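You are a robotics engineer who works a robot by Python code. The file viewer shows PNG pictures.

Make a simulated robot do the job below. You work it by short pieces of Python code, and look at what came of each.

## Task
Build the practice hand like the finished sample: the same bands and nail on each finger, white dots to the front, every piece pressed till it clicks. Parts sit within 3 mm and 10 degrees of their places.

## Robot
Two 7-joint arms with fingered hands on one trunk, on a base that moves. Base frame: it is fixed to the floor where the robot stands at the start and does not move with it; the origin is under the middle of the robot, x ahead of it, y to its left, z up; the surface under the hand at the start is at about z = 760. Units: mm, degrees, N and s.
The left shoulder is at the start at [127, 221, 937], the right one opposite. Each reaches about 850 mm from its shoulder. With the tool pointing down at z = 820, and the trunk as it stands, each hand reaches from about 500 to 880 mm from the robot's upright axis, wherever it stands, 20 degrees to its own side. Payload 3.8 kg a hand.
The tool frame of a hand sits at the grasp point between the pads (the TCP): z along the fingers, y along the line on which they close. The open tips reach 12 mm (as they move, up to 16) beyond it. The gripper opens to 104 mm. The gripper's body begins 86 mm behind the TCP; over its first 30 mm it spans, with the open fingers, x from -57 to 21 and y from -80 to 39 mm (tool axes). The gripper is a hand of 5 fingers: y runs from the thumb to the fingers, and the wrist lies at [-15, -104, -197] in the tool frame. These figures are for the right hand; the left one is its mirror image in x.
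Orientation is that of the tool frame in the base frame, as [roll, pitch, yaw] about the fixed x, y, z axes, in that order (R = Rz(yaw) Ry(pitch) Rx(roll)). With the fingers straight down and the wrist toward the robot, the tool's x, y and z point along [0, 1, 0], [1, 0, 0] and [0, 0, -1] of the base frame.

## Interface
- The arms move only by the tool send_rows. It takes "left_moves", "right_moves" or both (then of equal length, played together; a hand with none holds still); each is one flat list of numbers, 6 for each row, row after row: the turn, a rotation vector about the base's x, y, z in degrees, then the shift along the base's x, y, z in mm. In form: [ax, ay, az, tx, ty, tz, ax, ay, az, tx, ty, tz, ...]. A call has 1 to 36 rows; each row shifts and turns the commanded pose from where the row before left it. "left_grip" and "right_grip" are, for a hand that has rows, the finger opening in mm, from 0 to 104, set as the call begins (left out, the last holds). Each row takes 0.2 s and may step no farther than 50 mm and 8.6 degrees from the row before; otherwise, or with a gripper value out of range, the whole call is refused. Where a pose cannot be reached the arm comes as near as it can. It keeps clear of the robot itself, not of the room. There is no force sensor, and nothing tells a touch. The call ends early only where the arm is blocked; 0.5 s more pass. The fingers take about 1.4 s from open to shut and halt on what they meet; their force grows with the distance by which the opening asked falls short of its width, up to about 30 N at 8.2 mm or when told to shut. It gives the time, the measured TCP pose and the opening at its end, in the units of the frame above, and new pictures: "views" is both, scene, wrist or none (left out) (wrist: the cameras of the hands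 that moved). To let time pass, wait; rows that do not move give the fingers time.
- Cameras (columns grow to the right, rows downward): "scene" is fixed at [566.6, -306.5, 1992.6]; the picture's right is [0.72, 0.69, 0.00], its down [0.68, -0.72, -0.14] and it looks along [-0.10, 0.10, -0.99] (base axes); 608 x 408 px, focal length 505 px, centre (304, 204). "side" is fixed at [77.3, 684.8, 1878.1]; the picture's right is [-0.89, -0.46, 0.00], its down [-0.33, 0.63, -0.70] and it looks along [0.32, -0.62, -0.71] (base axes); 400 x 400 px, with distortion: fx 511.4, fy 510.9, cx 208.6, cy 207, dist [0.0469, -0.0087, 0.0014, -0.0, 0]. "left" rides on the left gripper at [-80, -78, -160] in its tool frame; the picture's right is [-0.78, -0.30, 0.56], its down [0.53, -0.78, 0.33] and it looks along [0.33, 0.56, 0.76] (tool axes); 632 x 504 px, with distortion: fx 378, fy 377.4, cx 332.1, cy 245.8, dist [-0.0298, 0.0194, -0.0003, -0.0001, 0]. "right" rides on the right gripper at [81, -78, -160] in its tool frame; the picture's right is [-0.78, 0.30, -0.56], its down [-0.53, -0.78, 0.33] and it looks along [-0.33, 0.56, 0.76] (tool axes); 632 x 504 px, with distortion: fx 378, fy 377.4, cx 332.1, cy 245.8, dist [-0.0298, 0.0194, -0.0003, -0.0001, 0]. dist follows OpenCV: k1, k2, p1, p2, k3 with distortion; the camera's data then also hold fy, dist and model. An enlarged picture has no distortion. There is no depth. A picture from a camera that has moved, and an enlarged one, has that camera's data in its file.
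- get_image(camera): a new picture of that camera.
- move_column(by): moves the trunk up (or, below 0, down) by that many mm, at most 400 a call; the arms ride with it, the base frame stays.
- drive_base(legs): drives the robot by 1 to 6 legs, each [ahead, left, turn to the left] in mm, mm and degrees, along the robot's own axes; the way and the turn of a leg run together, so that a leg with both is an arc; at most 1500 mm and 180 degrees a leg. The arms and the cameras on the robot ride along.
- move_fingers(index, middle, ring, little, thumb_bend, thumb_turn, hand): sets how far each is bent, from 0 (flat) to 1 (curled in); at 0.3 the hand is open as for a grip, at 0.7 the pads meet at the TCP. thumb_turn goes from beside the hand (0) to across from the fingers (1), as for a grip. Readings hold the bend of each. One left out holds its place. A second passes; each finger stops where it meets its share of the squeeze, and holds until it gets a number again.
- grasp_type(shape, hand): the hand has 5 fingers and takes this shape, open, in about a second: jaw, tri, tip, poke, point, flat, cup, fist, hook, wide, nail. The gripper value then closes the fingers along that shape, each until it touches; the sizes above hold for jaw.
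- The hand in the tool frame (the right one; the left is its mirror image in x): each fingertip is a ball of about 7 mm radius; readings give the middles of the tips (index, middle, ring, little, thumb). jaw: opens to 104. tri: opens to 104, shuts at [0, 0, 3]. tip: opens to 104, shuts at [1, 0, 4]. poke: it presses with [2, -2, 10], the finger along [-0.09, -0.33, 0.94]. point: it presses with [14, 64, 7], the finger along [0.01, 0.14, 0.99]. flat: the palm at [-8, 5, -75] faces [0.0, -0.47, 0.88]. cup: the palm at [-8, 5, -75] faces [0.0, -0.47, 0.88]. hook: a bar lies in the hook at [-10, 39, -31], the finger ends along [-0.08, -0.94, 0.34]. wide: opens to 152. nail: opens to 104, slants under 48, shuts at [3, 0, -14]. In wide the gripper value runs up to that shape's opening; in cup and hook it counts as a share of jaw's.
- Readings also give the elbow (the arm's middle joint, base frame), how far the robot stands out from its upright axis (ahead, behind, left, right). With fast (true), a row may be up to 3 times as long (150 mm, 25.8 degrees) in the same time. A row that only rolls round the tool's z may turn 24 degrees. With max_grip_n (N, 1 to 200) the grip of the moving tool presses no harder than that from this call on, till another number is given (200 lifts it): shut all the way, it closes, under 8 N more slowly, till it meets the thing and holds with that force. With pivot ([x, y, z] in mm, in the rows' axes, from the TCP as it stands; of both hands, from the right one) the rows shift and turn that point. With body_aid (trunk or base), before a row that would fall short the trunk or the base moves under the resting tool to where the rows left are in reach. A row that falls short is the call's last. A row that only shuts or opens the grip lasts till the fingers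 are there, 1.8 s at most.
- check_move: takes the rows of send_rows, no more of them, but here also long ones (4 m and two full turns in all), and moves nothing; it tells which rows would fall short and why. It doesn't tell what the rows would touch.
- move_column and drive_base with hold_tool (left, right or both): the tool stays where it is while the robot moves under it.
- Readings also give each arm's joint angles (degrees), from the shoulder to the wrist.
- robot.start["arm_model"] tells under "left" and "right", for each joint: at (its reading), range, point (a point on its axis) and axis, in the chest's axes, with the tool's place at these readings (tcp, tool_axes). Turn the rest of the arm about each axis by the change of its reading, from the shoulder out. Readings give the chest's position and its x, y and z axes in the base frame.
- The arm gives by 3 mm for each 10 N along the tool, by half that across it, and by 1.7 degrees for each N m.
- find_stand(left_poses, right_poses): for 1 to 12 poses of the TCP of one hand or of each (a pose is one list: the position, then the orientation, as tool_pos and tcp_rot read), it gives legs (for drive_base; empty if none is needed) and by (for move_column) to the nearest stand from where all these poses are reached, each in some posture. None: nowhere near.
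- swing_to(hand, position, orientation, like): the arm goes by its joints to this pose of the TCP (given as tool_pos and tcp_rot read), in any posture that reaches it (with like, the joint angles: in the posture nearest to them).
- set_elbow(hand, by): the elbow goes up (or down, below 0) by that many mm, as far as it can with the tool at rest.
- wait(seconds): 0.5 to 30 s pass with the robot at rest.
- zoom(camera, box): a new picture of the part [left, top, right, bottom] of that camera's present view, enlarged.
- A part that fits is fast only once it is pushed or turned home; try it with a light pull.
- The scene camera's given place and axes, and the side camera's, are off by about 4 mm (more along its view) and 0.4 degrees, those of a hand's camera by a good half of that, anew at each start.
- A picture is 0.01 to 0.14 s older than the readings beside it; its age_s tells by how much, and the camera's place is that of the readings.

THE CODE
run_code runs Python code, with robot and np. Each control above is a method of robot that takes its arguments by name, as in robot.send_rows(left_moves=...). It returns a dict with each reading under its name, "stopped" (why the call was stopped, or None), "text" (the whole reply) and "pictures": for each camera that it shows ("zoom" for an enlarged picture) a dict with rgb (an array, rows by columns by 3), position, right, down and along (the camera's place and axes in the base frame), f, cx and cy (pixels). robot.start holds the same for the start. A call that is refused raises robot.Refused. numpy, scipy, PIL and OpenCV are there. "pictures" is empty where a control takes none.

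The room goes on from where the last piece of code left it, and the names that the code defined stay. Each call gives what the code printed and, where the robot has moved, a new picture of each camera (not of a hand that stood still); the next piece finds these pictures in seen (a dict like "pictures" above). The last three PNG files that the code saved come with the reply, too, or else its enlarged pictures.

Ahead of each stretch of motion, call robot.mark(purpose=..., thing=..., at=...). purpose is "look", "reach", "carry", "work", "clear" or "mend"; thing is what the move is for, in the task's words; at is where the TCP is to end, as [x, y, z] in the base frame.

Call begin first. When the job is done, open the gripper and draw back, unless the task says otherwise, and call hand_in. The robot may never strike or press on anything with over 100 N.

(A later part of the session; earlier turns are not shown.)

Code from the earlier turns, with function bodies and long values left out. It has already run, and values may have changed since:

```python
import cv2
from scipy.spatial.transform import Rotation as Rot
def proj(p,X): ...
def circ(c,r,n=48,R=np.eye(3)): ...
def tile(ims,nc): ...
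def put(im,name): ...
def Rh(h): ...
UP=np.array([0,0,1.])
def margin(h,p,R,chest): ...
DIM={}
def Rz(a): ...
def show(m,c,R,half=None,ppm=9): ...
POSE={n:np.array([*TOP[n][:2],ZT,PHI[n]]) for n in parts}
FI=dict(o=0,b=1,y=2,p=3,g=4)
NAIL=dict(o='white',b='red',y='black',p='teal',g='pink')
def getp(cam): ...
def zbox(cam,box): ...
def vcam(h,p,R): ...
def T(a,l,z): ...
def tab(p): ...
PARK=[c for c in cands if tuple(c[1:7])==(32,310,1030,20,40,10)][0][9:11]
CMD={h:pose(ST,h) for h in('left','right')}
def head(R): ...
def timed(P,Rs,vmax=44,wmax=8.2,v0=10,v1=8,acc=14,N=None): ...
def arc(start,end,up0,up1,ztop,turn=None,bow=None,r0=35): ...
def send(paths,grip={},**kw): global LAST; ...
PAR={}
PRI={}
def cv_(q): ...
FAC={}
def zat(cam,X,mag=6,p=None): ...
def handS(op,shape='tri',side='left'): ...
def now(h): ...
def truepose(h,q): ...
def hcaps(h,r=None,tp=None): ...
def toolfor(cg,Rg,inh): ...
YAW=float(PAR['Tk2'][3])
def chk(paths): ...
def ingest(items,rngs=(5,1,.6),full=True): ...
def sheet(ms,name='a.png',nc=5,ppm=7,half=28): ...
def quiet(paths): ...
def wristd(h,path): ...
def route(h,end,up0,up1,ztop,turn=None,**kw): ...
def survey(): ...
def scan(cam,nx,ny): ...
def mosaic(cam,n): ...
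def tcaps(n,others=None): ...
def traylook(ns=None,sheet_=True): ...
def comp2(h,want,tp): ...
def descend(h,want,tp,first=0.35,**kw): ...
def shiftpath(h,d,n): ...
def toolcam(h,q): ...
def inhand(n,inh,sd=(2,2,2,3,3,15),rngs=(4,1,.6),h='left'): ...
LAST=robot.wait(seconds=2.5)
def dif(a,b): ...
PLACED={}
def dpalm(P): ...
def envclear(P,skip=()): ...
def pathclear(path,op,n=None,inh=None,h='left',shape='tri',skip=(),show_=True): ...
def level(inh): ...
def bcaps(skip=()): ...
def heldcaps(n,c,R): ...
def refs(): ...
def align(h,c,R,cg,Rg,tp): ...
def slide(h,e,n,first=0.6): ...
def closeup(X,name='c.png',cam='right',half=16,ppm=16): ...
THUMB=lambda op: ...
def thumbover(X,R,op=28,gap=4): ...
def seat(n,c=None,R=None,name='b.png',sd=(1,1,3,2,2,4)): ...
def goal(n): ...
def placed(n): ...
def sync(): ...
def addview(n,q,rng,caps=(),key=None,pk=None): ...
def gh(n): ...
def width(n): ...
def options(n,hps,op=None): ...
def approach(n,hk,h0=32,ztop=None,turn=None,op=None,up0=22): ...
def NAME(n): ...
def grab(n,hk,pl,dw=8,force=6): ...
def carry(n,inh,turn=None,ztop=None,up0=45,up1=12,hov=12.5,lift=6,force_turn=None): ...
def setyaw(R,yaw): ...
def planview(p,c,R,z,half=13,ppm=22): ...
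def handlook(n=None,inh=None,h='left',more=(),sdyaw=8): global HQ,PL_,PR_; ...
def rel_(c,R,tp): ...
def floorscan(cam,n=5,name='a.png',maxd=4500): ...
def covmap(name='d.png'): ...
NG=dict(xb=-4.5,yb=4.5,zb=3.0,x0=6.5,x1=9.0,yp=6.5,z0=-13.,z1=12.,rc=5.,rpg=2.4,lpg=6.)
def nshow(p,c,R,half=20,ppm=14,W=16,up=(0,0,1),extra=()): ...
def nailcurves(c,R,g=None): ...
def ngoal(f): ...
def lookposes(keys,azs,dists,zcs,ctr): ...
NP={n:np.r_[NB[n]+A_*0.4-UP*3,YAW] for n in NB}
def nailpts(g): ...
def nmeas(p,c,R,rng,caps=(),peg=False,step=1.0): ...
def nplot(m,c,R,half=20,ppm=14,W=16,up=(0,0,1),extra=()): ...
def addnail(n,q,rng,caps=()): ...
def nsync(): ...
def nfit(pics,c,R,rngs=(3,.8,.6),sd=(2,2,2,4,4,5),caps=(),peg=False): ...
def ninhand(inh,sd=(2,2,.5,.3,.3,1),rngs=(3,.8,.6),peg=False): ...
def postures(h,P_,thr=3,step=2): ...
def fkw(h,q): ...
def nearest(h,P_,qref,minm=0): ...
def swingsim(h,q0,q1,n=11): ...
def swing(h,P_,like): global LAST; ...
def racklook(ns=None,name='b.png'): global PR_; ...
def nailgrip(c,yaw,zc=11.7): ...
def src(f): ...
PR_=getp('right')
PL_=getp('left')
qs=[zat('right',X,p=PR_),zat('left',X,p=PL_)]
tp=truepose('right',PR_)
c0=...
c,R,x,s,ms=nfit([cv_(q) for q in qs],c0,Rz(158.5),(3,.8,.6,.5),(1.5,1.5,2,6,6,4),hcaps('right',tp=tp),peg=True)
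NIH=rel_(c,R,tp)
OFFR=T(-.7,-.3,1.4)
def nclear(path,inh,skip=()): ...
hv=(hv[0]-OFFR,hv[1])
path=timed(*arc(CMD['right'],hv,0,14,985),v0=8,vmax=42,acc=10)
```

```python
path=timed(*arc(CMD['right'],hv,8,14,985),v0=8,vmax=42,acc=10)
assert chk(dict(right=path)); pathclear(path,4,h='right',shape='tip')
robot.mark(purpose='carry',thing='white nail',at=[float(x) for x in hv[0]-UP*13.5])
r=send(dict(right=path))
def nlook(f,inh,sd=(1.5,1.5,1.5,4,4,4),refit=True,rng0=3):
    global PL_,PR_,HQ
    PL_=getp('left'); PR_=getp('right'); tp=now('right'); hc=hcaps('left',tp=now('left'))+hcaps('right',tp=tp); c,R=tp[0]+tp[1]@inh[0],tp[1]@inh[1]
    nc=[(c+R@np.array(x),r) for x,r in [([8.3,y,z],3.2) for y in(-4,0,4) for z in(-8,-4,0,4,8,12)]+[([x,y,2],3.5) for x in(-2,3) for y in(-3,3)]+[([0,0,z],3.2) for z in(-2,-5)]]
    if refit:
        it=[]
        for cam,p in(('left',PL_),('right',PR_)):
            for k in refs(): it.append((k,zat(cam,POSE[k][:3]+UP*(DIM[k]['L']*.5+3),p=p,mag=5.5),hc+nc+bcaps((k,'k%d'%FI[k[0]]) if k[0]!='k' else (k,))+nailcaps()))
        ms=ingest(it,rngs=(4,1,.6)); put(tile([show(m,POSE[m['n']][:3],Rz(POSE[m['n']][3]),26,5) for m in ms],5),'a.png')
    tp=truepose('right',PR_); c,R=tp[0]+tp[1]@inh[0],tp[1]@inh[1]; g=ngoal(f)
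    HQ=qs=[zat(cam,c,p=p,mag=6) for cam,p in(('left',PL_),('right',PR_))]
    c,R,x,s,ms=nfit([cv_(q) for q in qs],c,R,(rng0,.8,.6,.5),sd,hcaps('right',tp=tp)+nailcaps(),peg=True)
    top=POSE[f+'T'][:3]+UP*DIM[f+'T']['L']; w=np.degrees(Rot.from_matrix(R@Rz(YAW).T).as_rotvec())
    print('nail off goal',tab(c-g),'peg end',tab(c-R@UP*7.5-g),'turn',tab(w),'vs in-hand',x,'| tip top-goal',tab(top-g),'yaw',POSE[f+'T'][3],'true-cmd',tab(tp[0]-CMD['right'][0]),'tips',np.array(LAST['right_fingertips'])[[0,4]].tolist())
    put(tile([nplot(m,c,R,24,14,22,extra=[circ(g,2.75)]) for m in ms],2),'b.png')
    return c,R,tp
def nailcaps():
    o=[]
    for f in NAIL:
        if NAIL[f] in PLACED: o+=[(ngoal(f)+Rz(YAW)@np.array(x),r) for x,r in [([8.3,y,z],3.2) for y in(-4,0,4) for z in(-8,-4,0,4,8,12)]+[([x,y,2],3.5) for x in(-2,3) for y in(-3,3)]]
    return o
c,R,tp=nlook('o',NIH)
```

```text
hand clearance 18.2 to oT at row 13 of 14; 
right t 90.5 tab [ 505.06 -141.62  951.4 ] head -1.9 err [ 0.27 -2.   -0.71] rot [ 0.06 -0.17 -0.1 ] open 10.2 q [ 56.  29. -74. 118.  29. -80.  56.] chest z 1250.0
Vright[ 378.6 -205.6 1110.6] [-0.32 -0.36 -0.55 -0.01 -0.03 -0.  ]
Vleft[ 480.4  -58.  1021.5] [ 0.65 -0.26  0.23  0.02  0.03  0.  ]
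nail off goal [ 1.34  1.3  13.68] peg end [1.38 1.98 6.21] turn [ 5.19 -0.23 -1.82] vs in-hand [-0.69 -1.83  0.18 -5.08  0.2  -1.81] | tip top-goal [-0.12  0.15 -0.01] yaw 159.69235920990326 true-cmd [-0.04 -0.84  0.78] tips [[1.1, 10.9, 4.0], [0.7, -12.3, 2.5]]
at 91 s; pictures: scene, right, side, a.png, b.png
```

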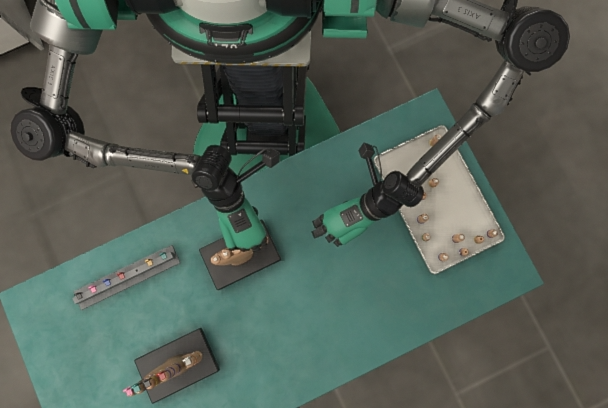

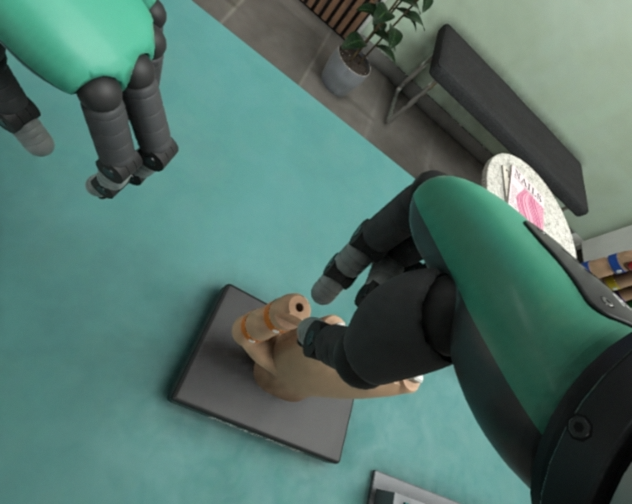

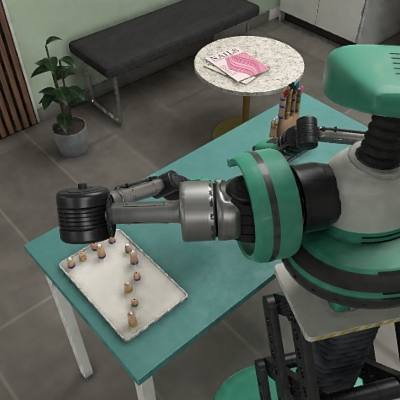

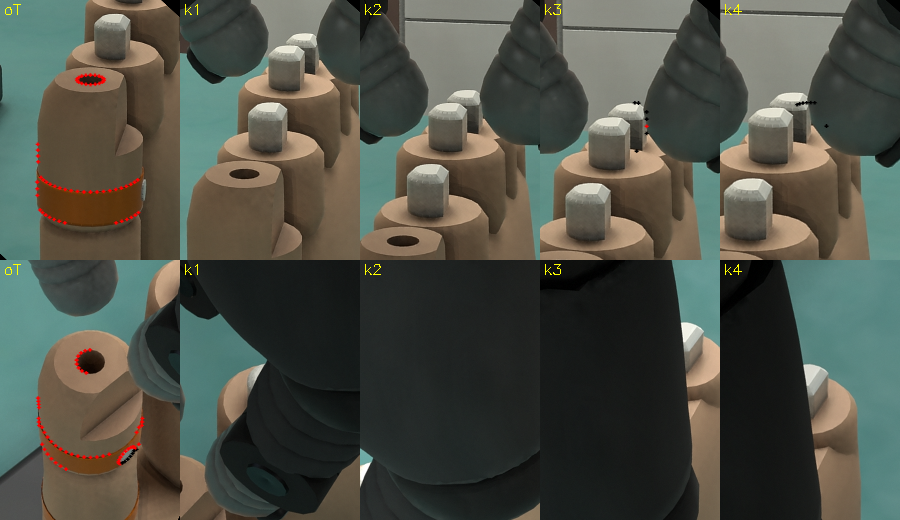

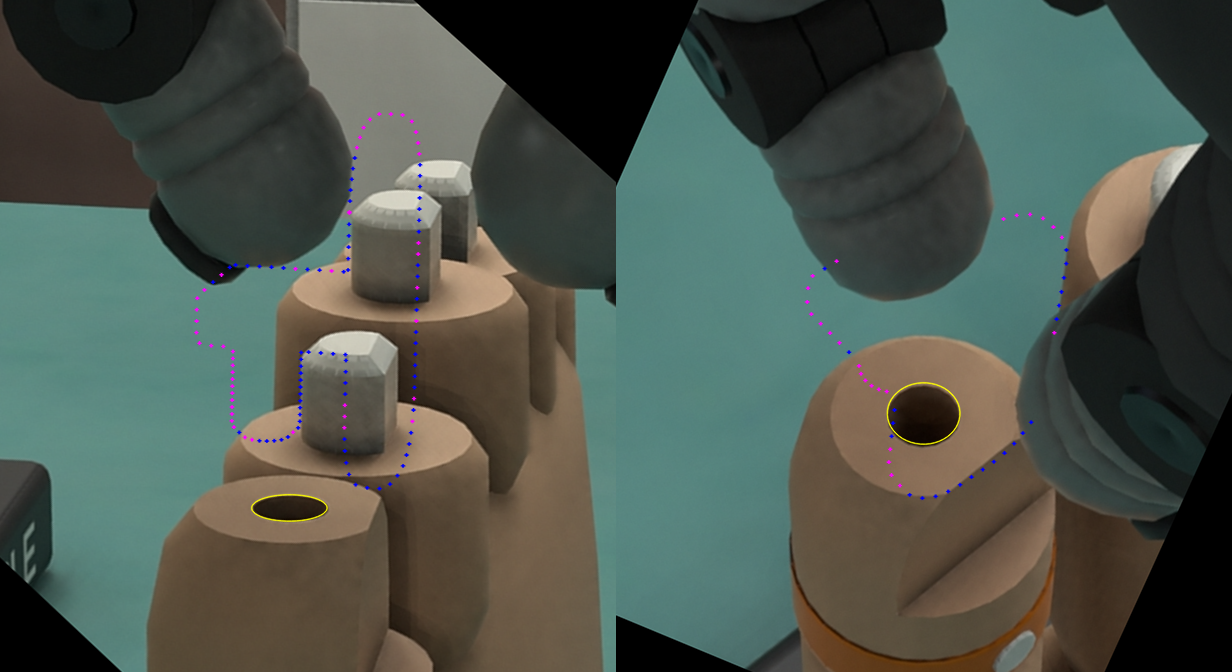

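```python
q=zbox('scene',[60,190,300,350]); put(cv2.resize(q['rgb'],None,fx=2,fy=2,interpolation=cv2.INTER_CUBIC),'a.png')
p=getp('left'); put(cv2.resize(p['rgb'],None,fx=1.7,fy=1.7,interpolation=cv2.INTER_CUBIC),'b.png')
p=getp('right'); put(cv2.resize(p['rgb'],None,fx=1.7,fy=1.7,interpolation=cv2.INTER_CUBIC),'c.png')
```

```text
at 91 s; pictures: a.png, b.png, c.png
```

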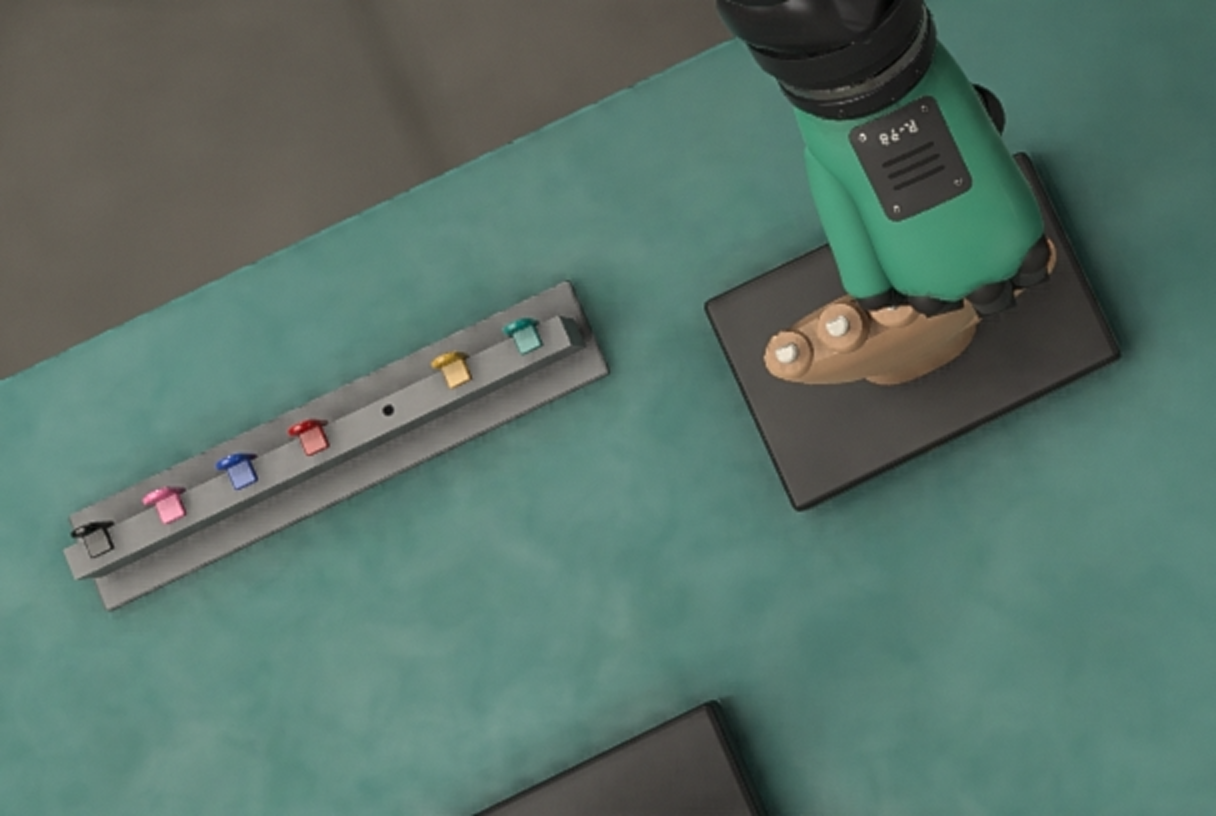

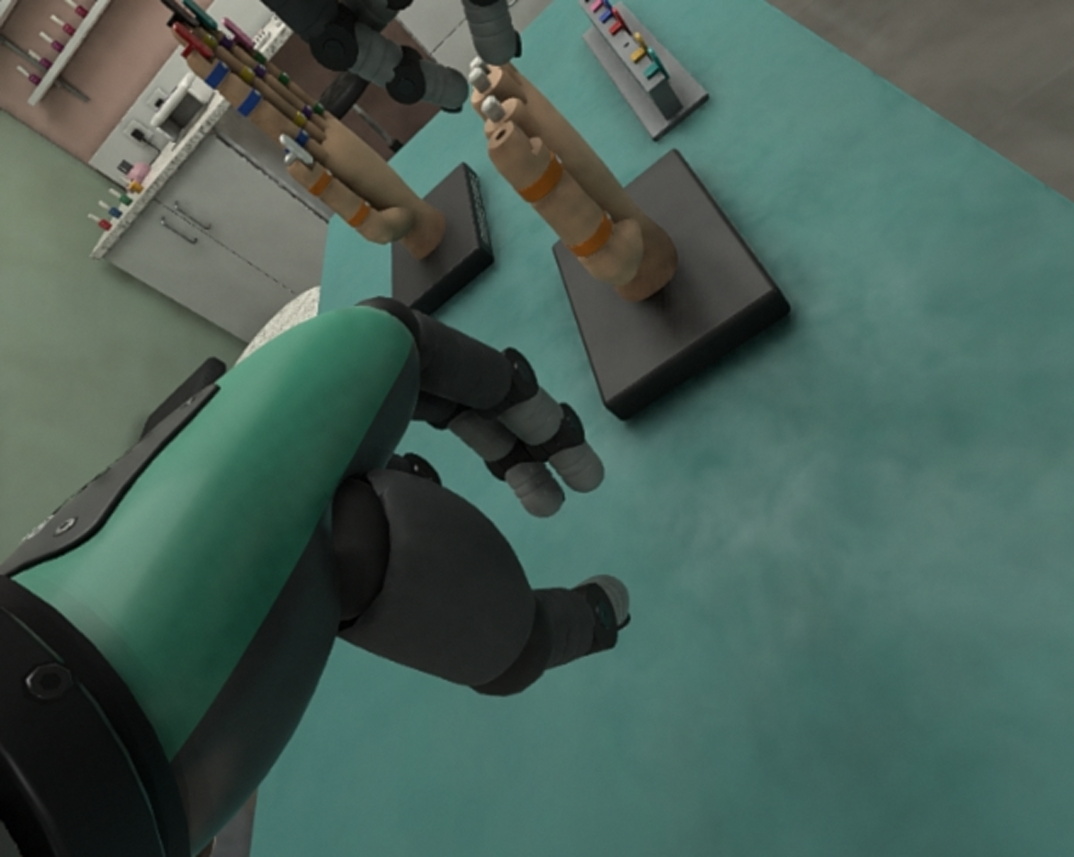

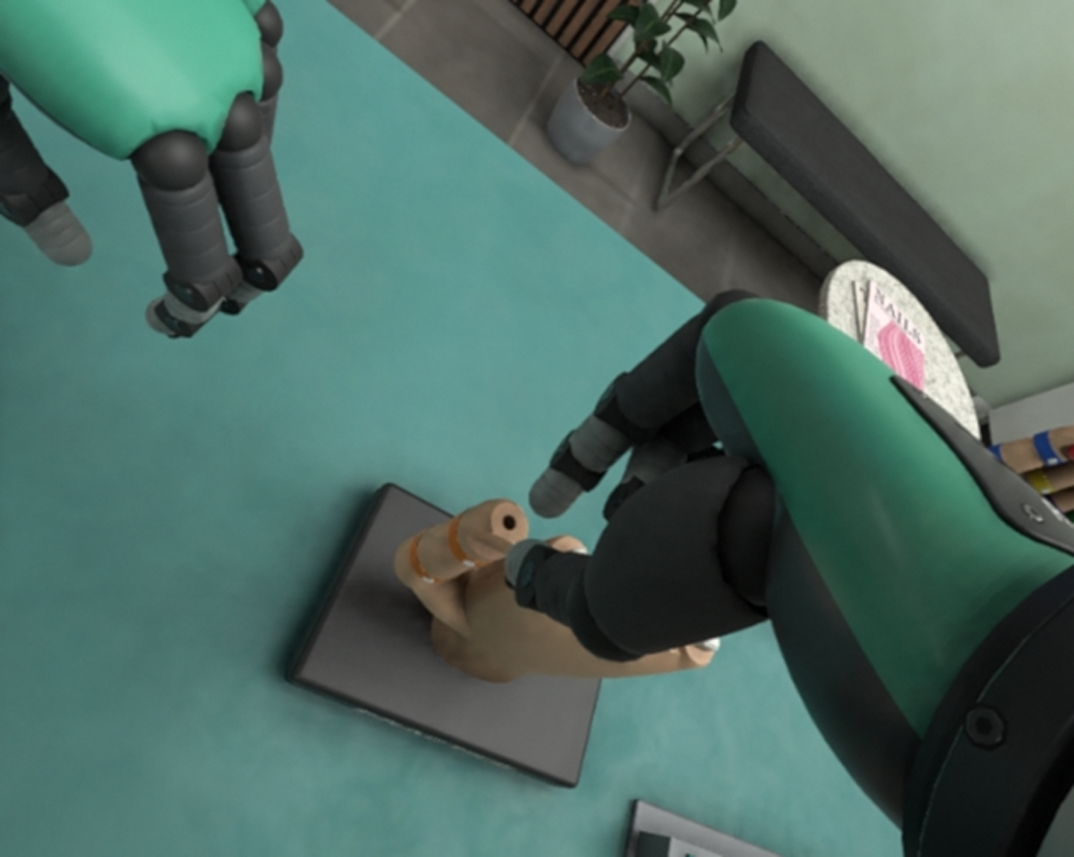

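```python
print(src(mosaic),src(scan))
m=mosaic('scene',3); print(type(m), getattr(m,'shape',None))
put(m if isinstance(m,np.ndarray) else m['rgb'],'a.png')
```

```text
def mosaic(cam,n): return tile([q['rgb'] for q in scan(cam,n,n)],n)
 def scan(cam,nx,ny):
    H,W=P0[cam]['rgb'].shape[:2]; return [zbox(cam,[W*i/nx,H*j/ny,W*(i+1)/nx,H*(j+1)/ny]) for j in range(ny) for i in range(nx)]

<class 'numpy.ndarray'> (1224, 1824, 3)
at 91 s; pictures: a.png
```

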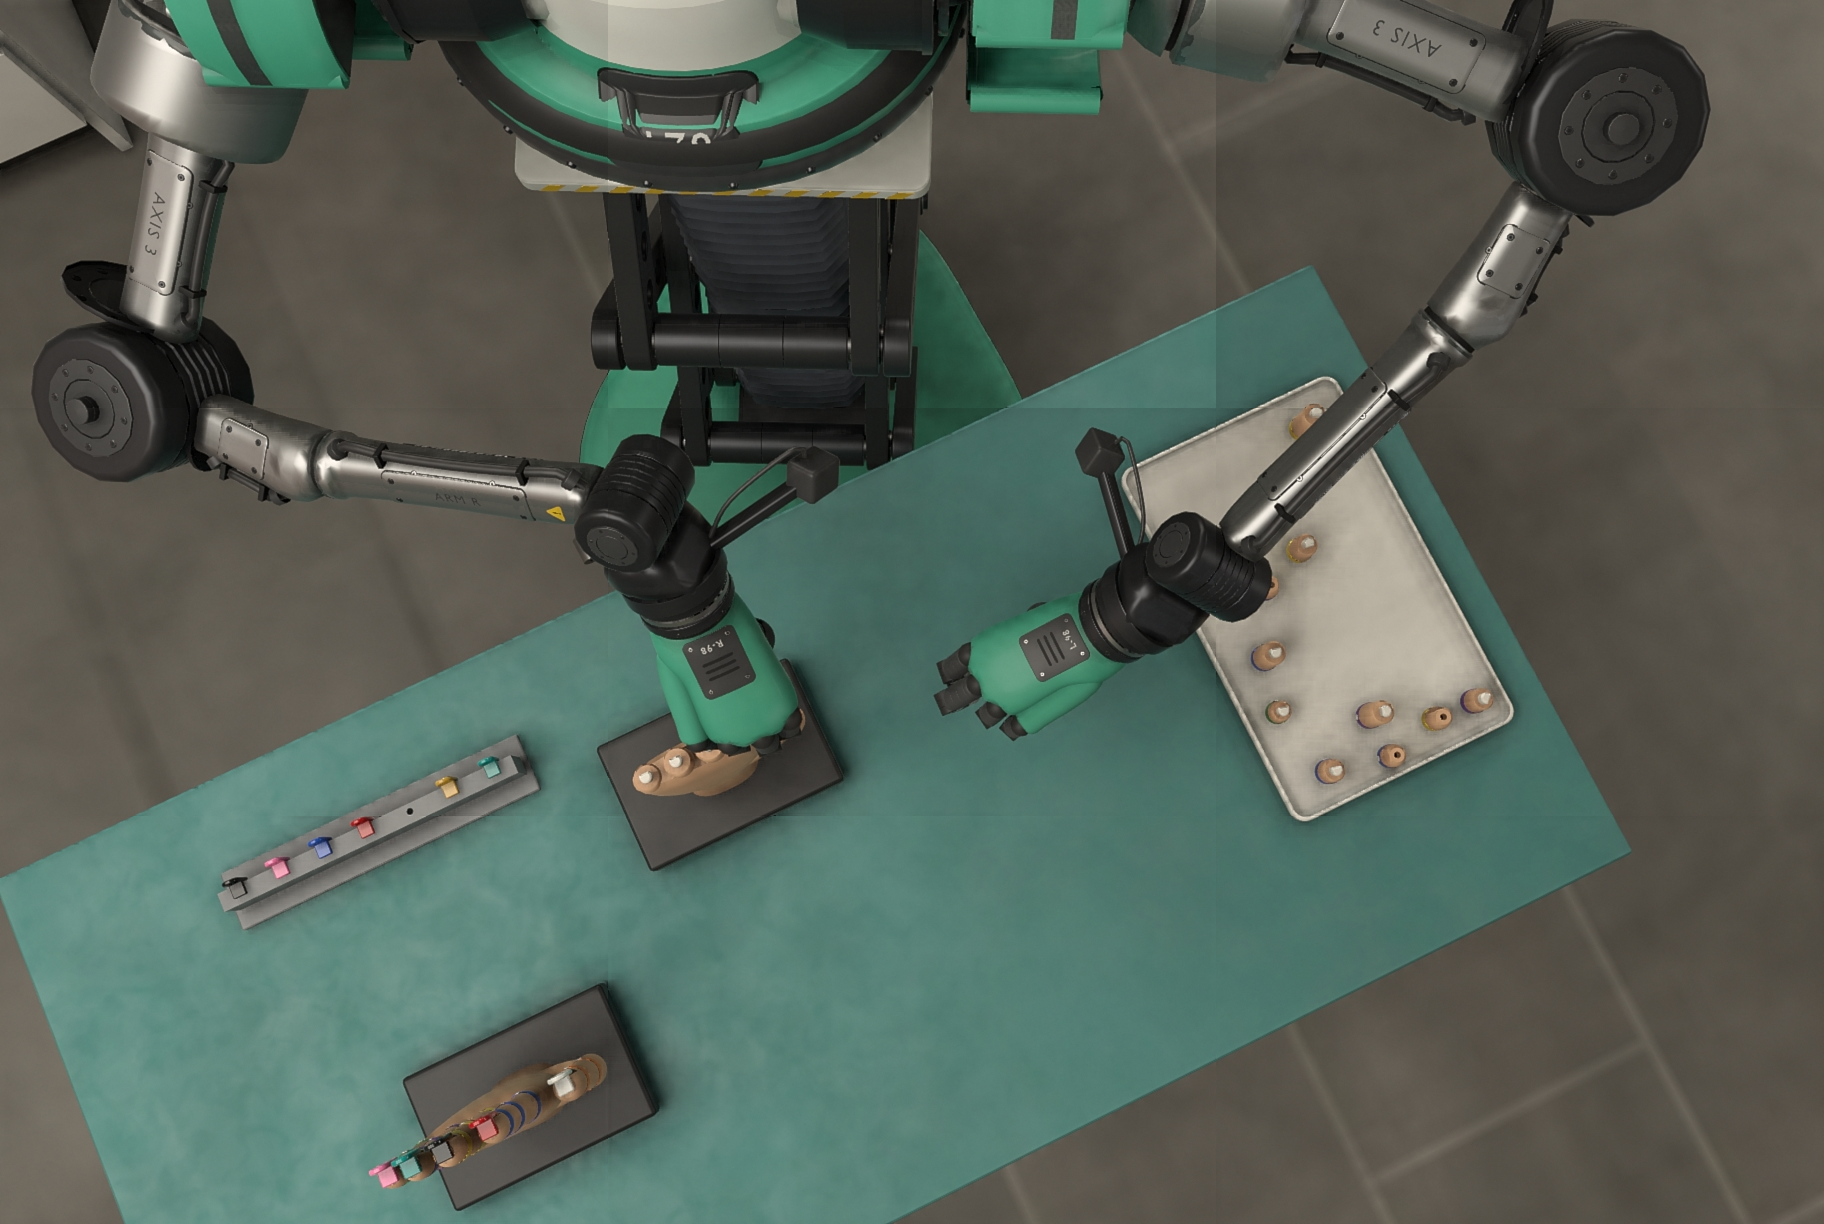

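```python
put(mosaic('side',4),'a.png'); put(mosaic('left',3),'b.png'); put(mosaic('right',3),'c.png')
```

```text
at 91 s; pictures: a.png, b.png, c.png
```

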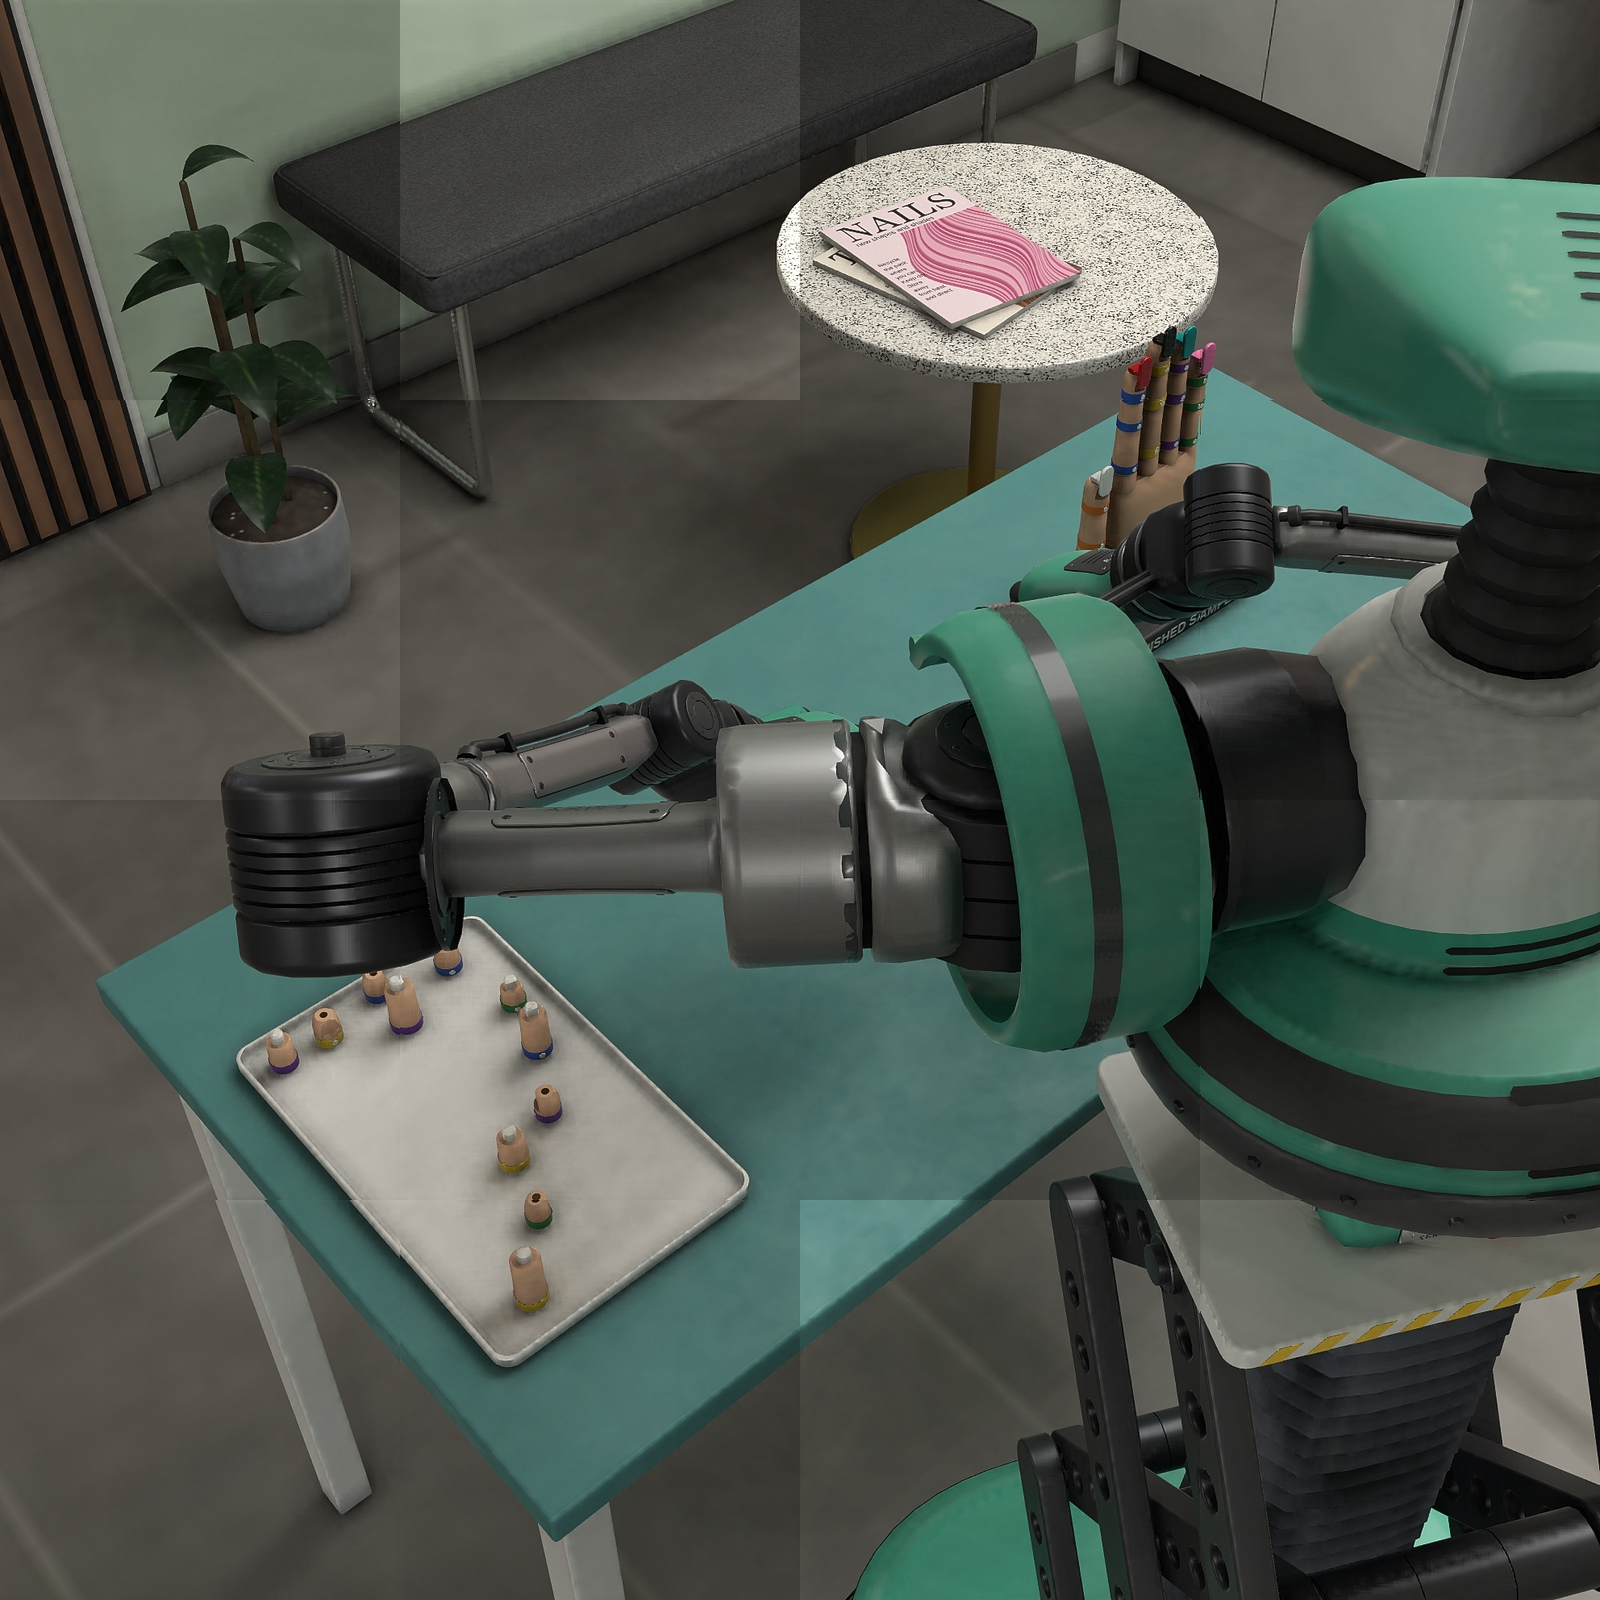

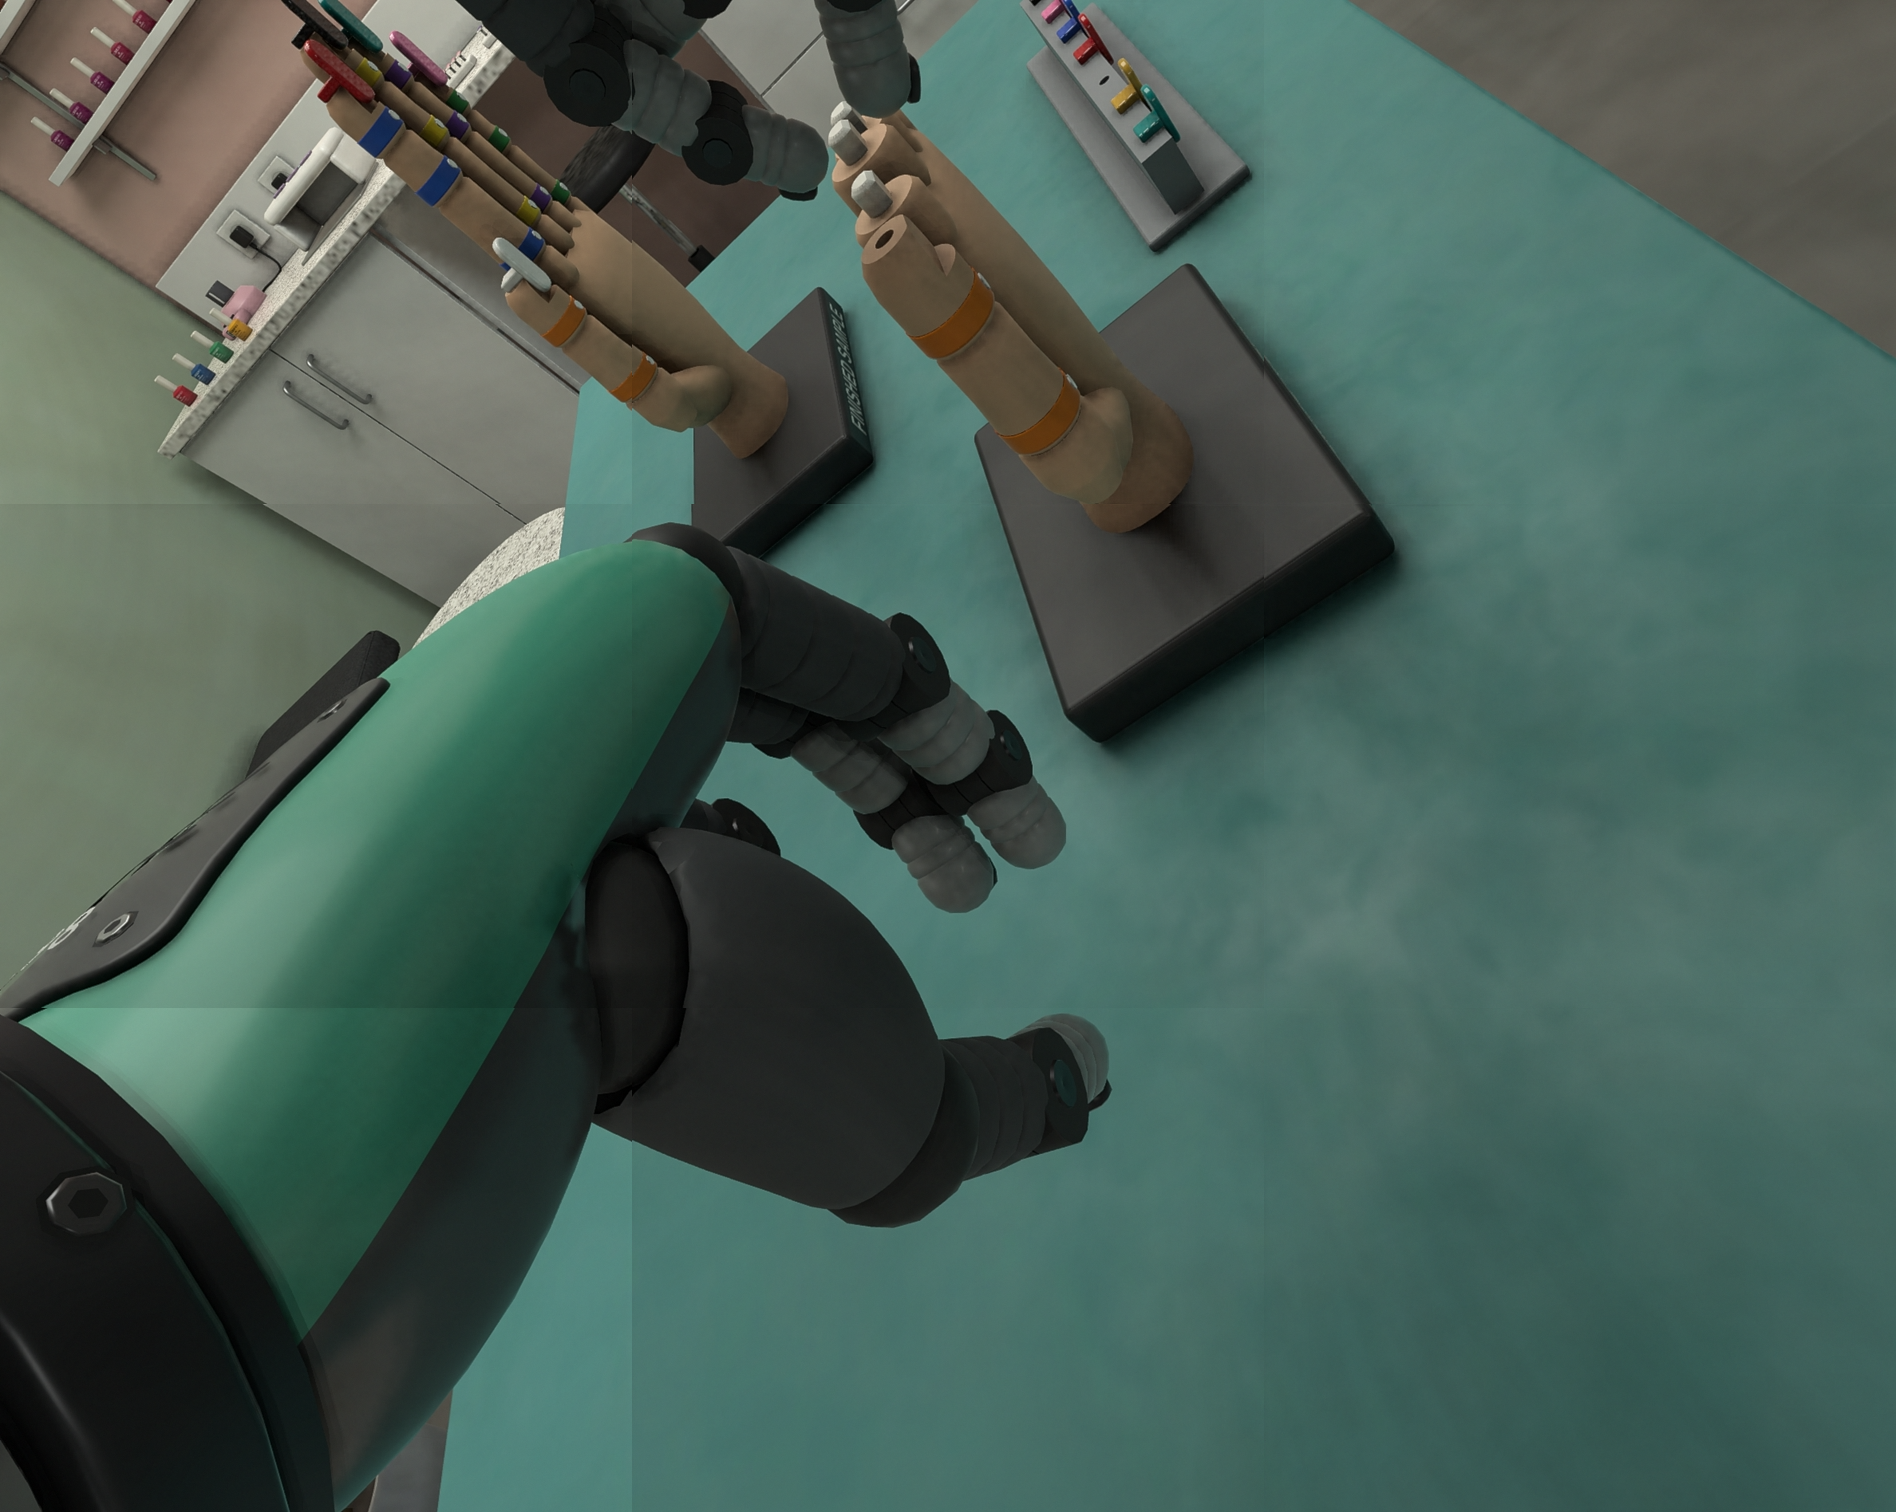

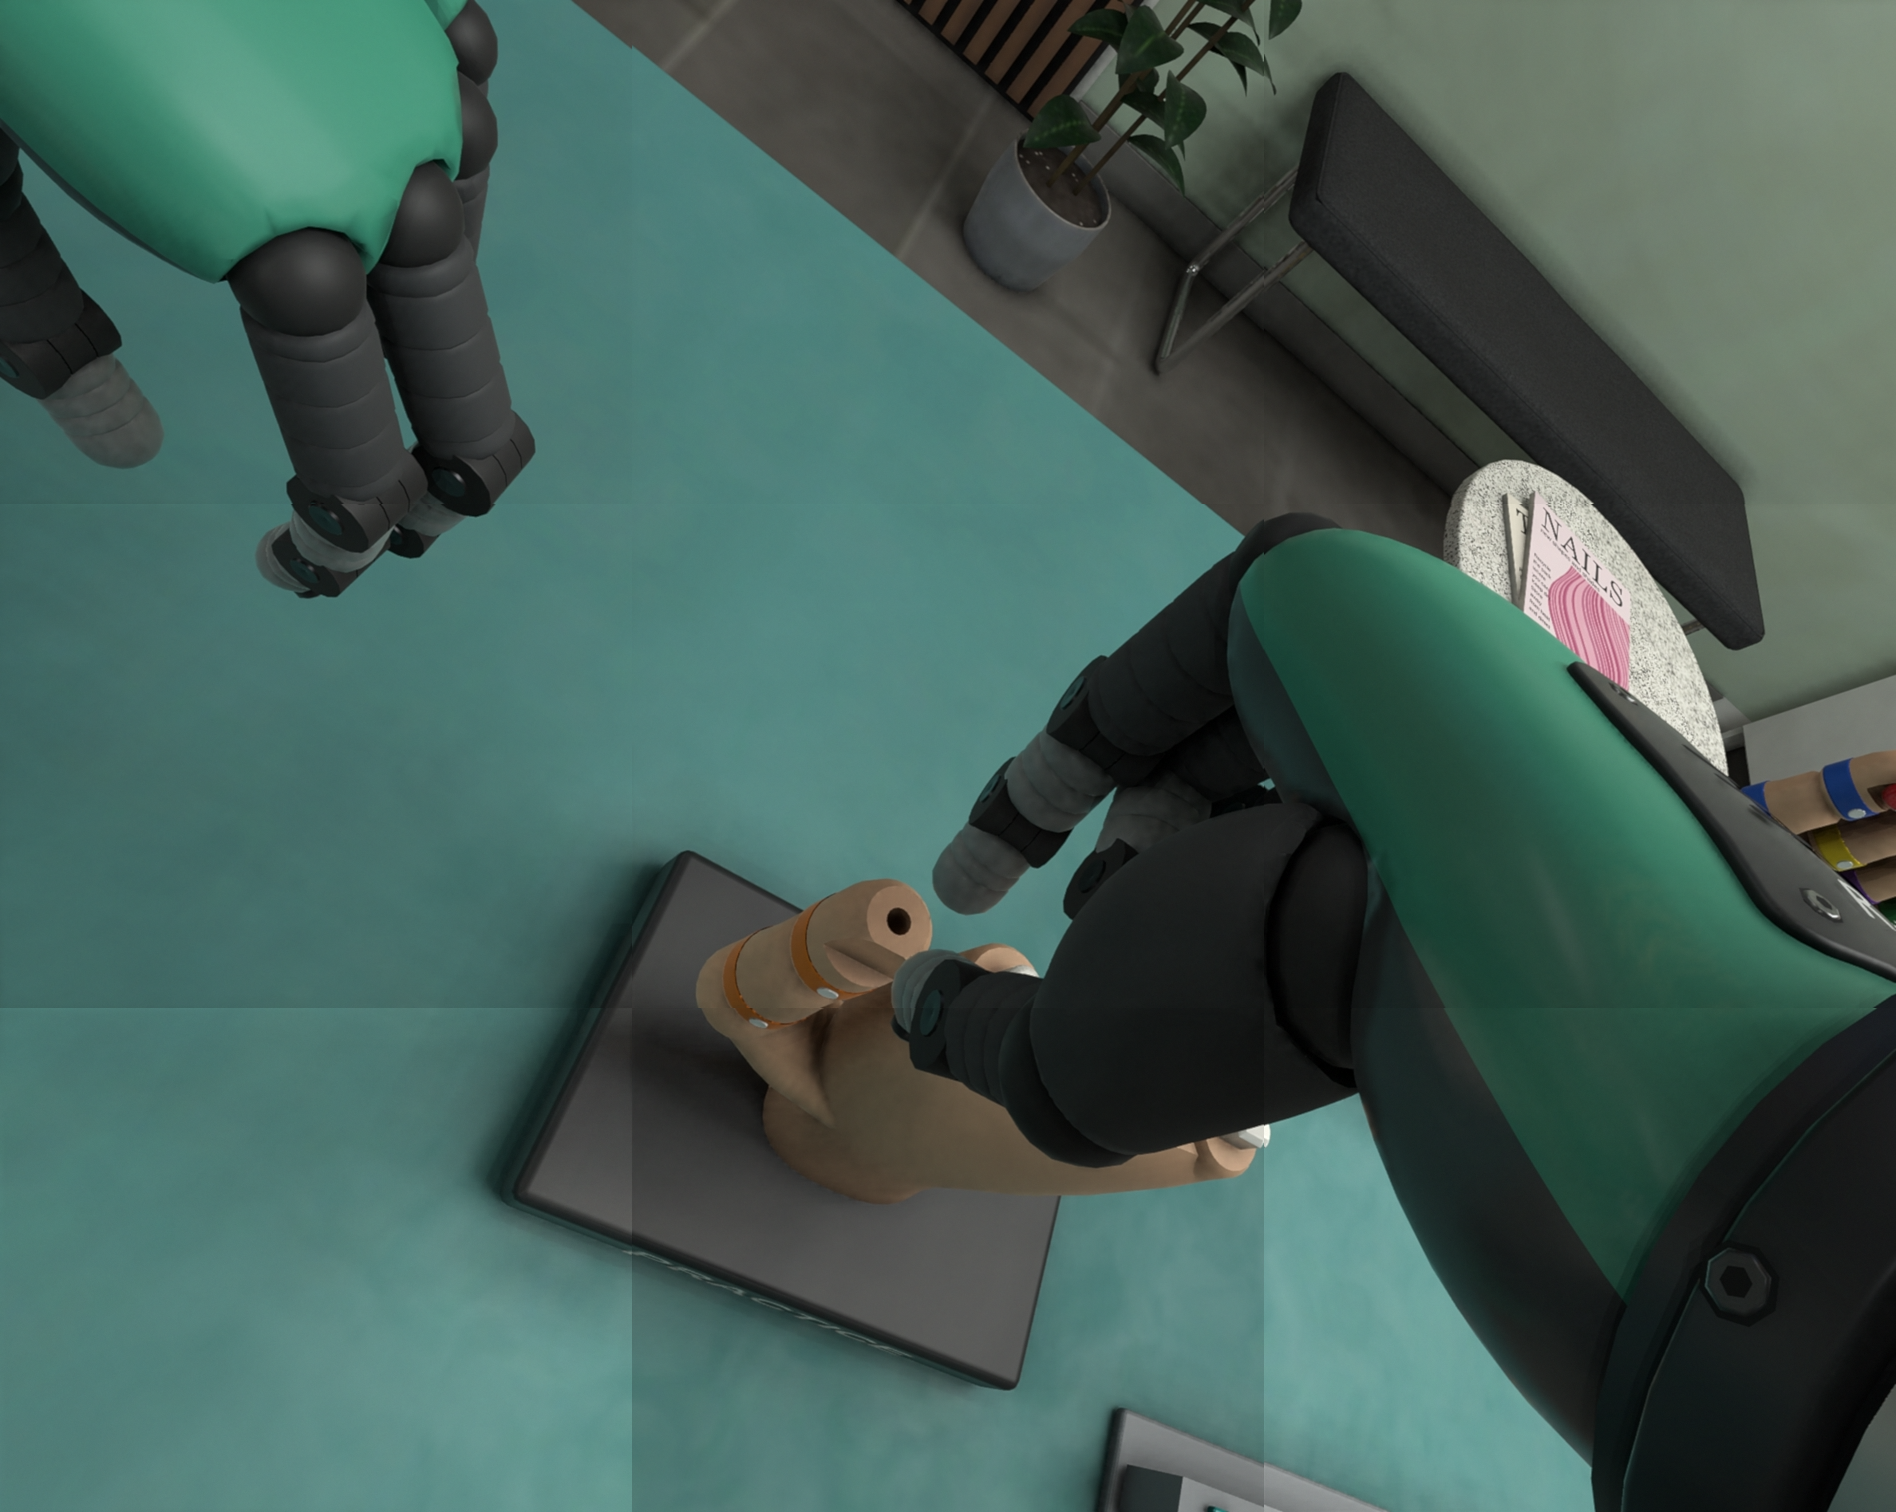

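```python
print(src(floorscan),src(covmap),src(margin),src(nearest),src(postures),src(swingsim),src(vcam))
print(LAST['right_bend'],LAST['right_fingertips'],LAST['right_opening'],tab(np.array(LAST['right_elbow'])),tab(np.array(LAST['chest position'])))
print(tab(PARK[0]),head(PARK[1]))
```

```text
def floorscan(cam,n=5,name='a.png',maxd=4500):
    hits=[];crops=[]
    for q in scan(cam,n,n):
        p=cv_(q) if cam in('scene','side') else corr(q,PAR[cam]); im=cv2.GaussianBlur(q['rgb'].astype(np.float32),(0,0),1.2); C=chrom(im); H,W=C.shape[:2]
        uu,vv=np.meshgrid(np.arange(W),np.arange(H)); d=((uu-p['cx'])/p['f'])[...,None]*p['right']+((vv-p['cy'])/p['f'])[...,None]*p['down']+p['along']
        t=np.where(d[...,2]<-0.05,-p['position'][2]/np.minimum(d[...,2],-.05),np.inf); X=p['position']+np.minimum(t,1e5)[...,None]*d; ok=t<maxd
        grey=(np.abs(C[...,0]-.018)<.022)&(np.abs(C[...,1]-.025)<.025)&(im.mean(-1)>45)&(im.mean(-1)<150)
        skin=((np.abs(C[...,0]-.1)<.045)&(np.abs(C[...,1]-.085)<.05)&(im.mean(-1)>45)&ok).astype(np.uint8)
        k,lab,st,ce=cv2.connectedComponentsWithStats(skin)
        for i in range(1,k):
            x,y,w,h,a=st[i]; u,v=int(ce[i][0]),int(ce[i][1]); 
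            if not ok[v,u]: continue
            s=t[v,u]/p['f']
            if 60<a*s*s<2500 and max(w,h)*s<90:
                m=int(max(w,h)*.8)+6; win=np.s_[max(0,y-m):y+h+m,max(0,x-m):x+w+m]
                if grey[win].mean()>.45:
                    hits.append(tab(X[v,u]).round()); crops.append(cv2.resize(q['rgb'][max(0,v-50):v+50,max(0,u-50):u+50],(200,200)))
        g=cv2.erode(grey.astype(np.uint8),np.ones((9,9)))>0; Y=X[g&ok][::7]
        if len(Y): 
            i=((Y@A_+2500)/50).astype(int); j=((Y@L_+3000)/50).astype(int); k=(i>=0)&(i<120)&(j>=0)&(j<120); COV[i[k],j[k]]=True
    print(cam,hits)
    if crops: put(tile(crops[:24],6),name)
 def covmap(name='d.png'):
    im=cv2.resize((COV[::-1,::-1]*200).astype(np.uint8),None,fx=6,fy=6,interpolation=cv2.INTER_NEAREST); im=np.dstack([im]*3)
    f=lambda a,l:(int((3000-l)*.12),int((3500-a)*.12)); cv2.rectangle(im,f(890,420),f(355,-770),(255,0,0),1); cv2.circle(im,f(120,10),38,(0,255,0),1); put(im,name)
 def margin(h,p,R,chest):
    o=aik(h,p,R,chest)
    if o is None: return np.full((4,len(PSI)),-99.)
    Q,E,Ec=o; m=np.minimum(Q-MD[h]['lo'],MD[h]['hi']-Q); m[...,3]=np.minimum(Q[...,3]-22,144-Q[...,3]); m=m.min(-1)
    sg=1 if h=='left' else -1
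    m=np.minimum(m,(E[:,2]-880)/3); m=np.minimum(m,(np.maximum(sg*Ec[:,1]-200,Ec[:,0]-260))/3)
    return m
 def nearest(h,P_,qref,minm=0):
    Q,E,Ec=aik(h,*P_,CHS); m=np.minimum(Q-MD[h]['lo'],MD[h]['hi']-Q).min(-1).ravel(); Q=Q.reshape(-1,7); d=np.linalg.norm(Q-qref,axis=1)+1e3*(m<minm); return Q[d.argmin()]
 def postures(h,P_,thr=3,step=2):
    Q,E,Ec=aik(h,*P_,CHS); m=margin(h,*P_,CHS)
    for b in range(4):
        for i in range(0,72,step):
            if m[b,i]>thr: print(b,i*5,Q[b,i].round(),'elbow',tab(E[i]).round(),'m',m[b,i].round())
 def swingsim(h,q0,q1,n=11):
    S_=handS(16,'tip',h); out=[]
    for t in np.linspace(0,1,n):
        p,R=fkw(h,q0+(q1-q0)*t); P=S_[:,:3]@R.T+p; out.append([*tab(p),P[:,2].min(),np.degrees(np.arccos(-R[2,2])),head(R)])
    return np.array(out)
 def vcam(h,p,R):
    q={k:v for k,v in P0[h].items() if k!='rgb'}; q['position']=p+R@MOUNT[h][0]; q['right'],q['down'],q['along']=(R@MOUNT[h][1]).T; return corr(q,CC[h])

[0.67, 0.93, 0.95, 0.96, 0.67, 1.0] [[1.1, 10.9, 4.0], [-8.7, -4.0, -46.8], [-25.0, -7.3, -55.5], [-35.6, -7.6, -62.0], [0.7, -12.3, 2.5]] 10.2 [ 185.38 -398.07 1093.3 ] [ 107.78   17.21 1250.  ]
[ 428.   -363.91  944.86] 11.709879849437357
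at 91 s; pictures: none, as the robot has not moved
```

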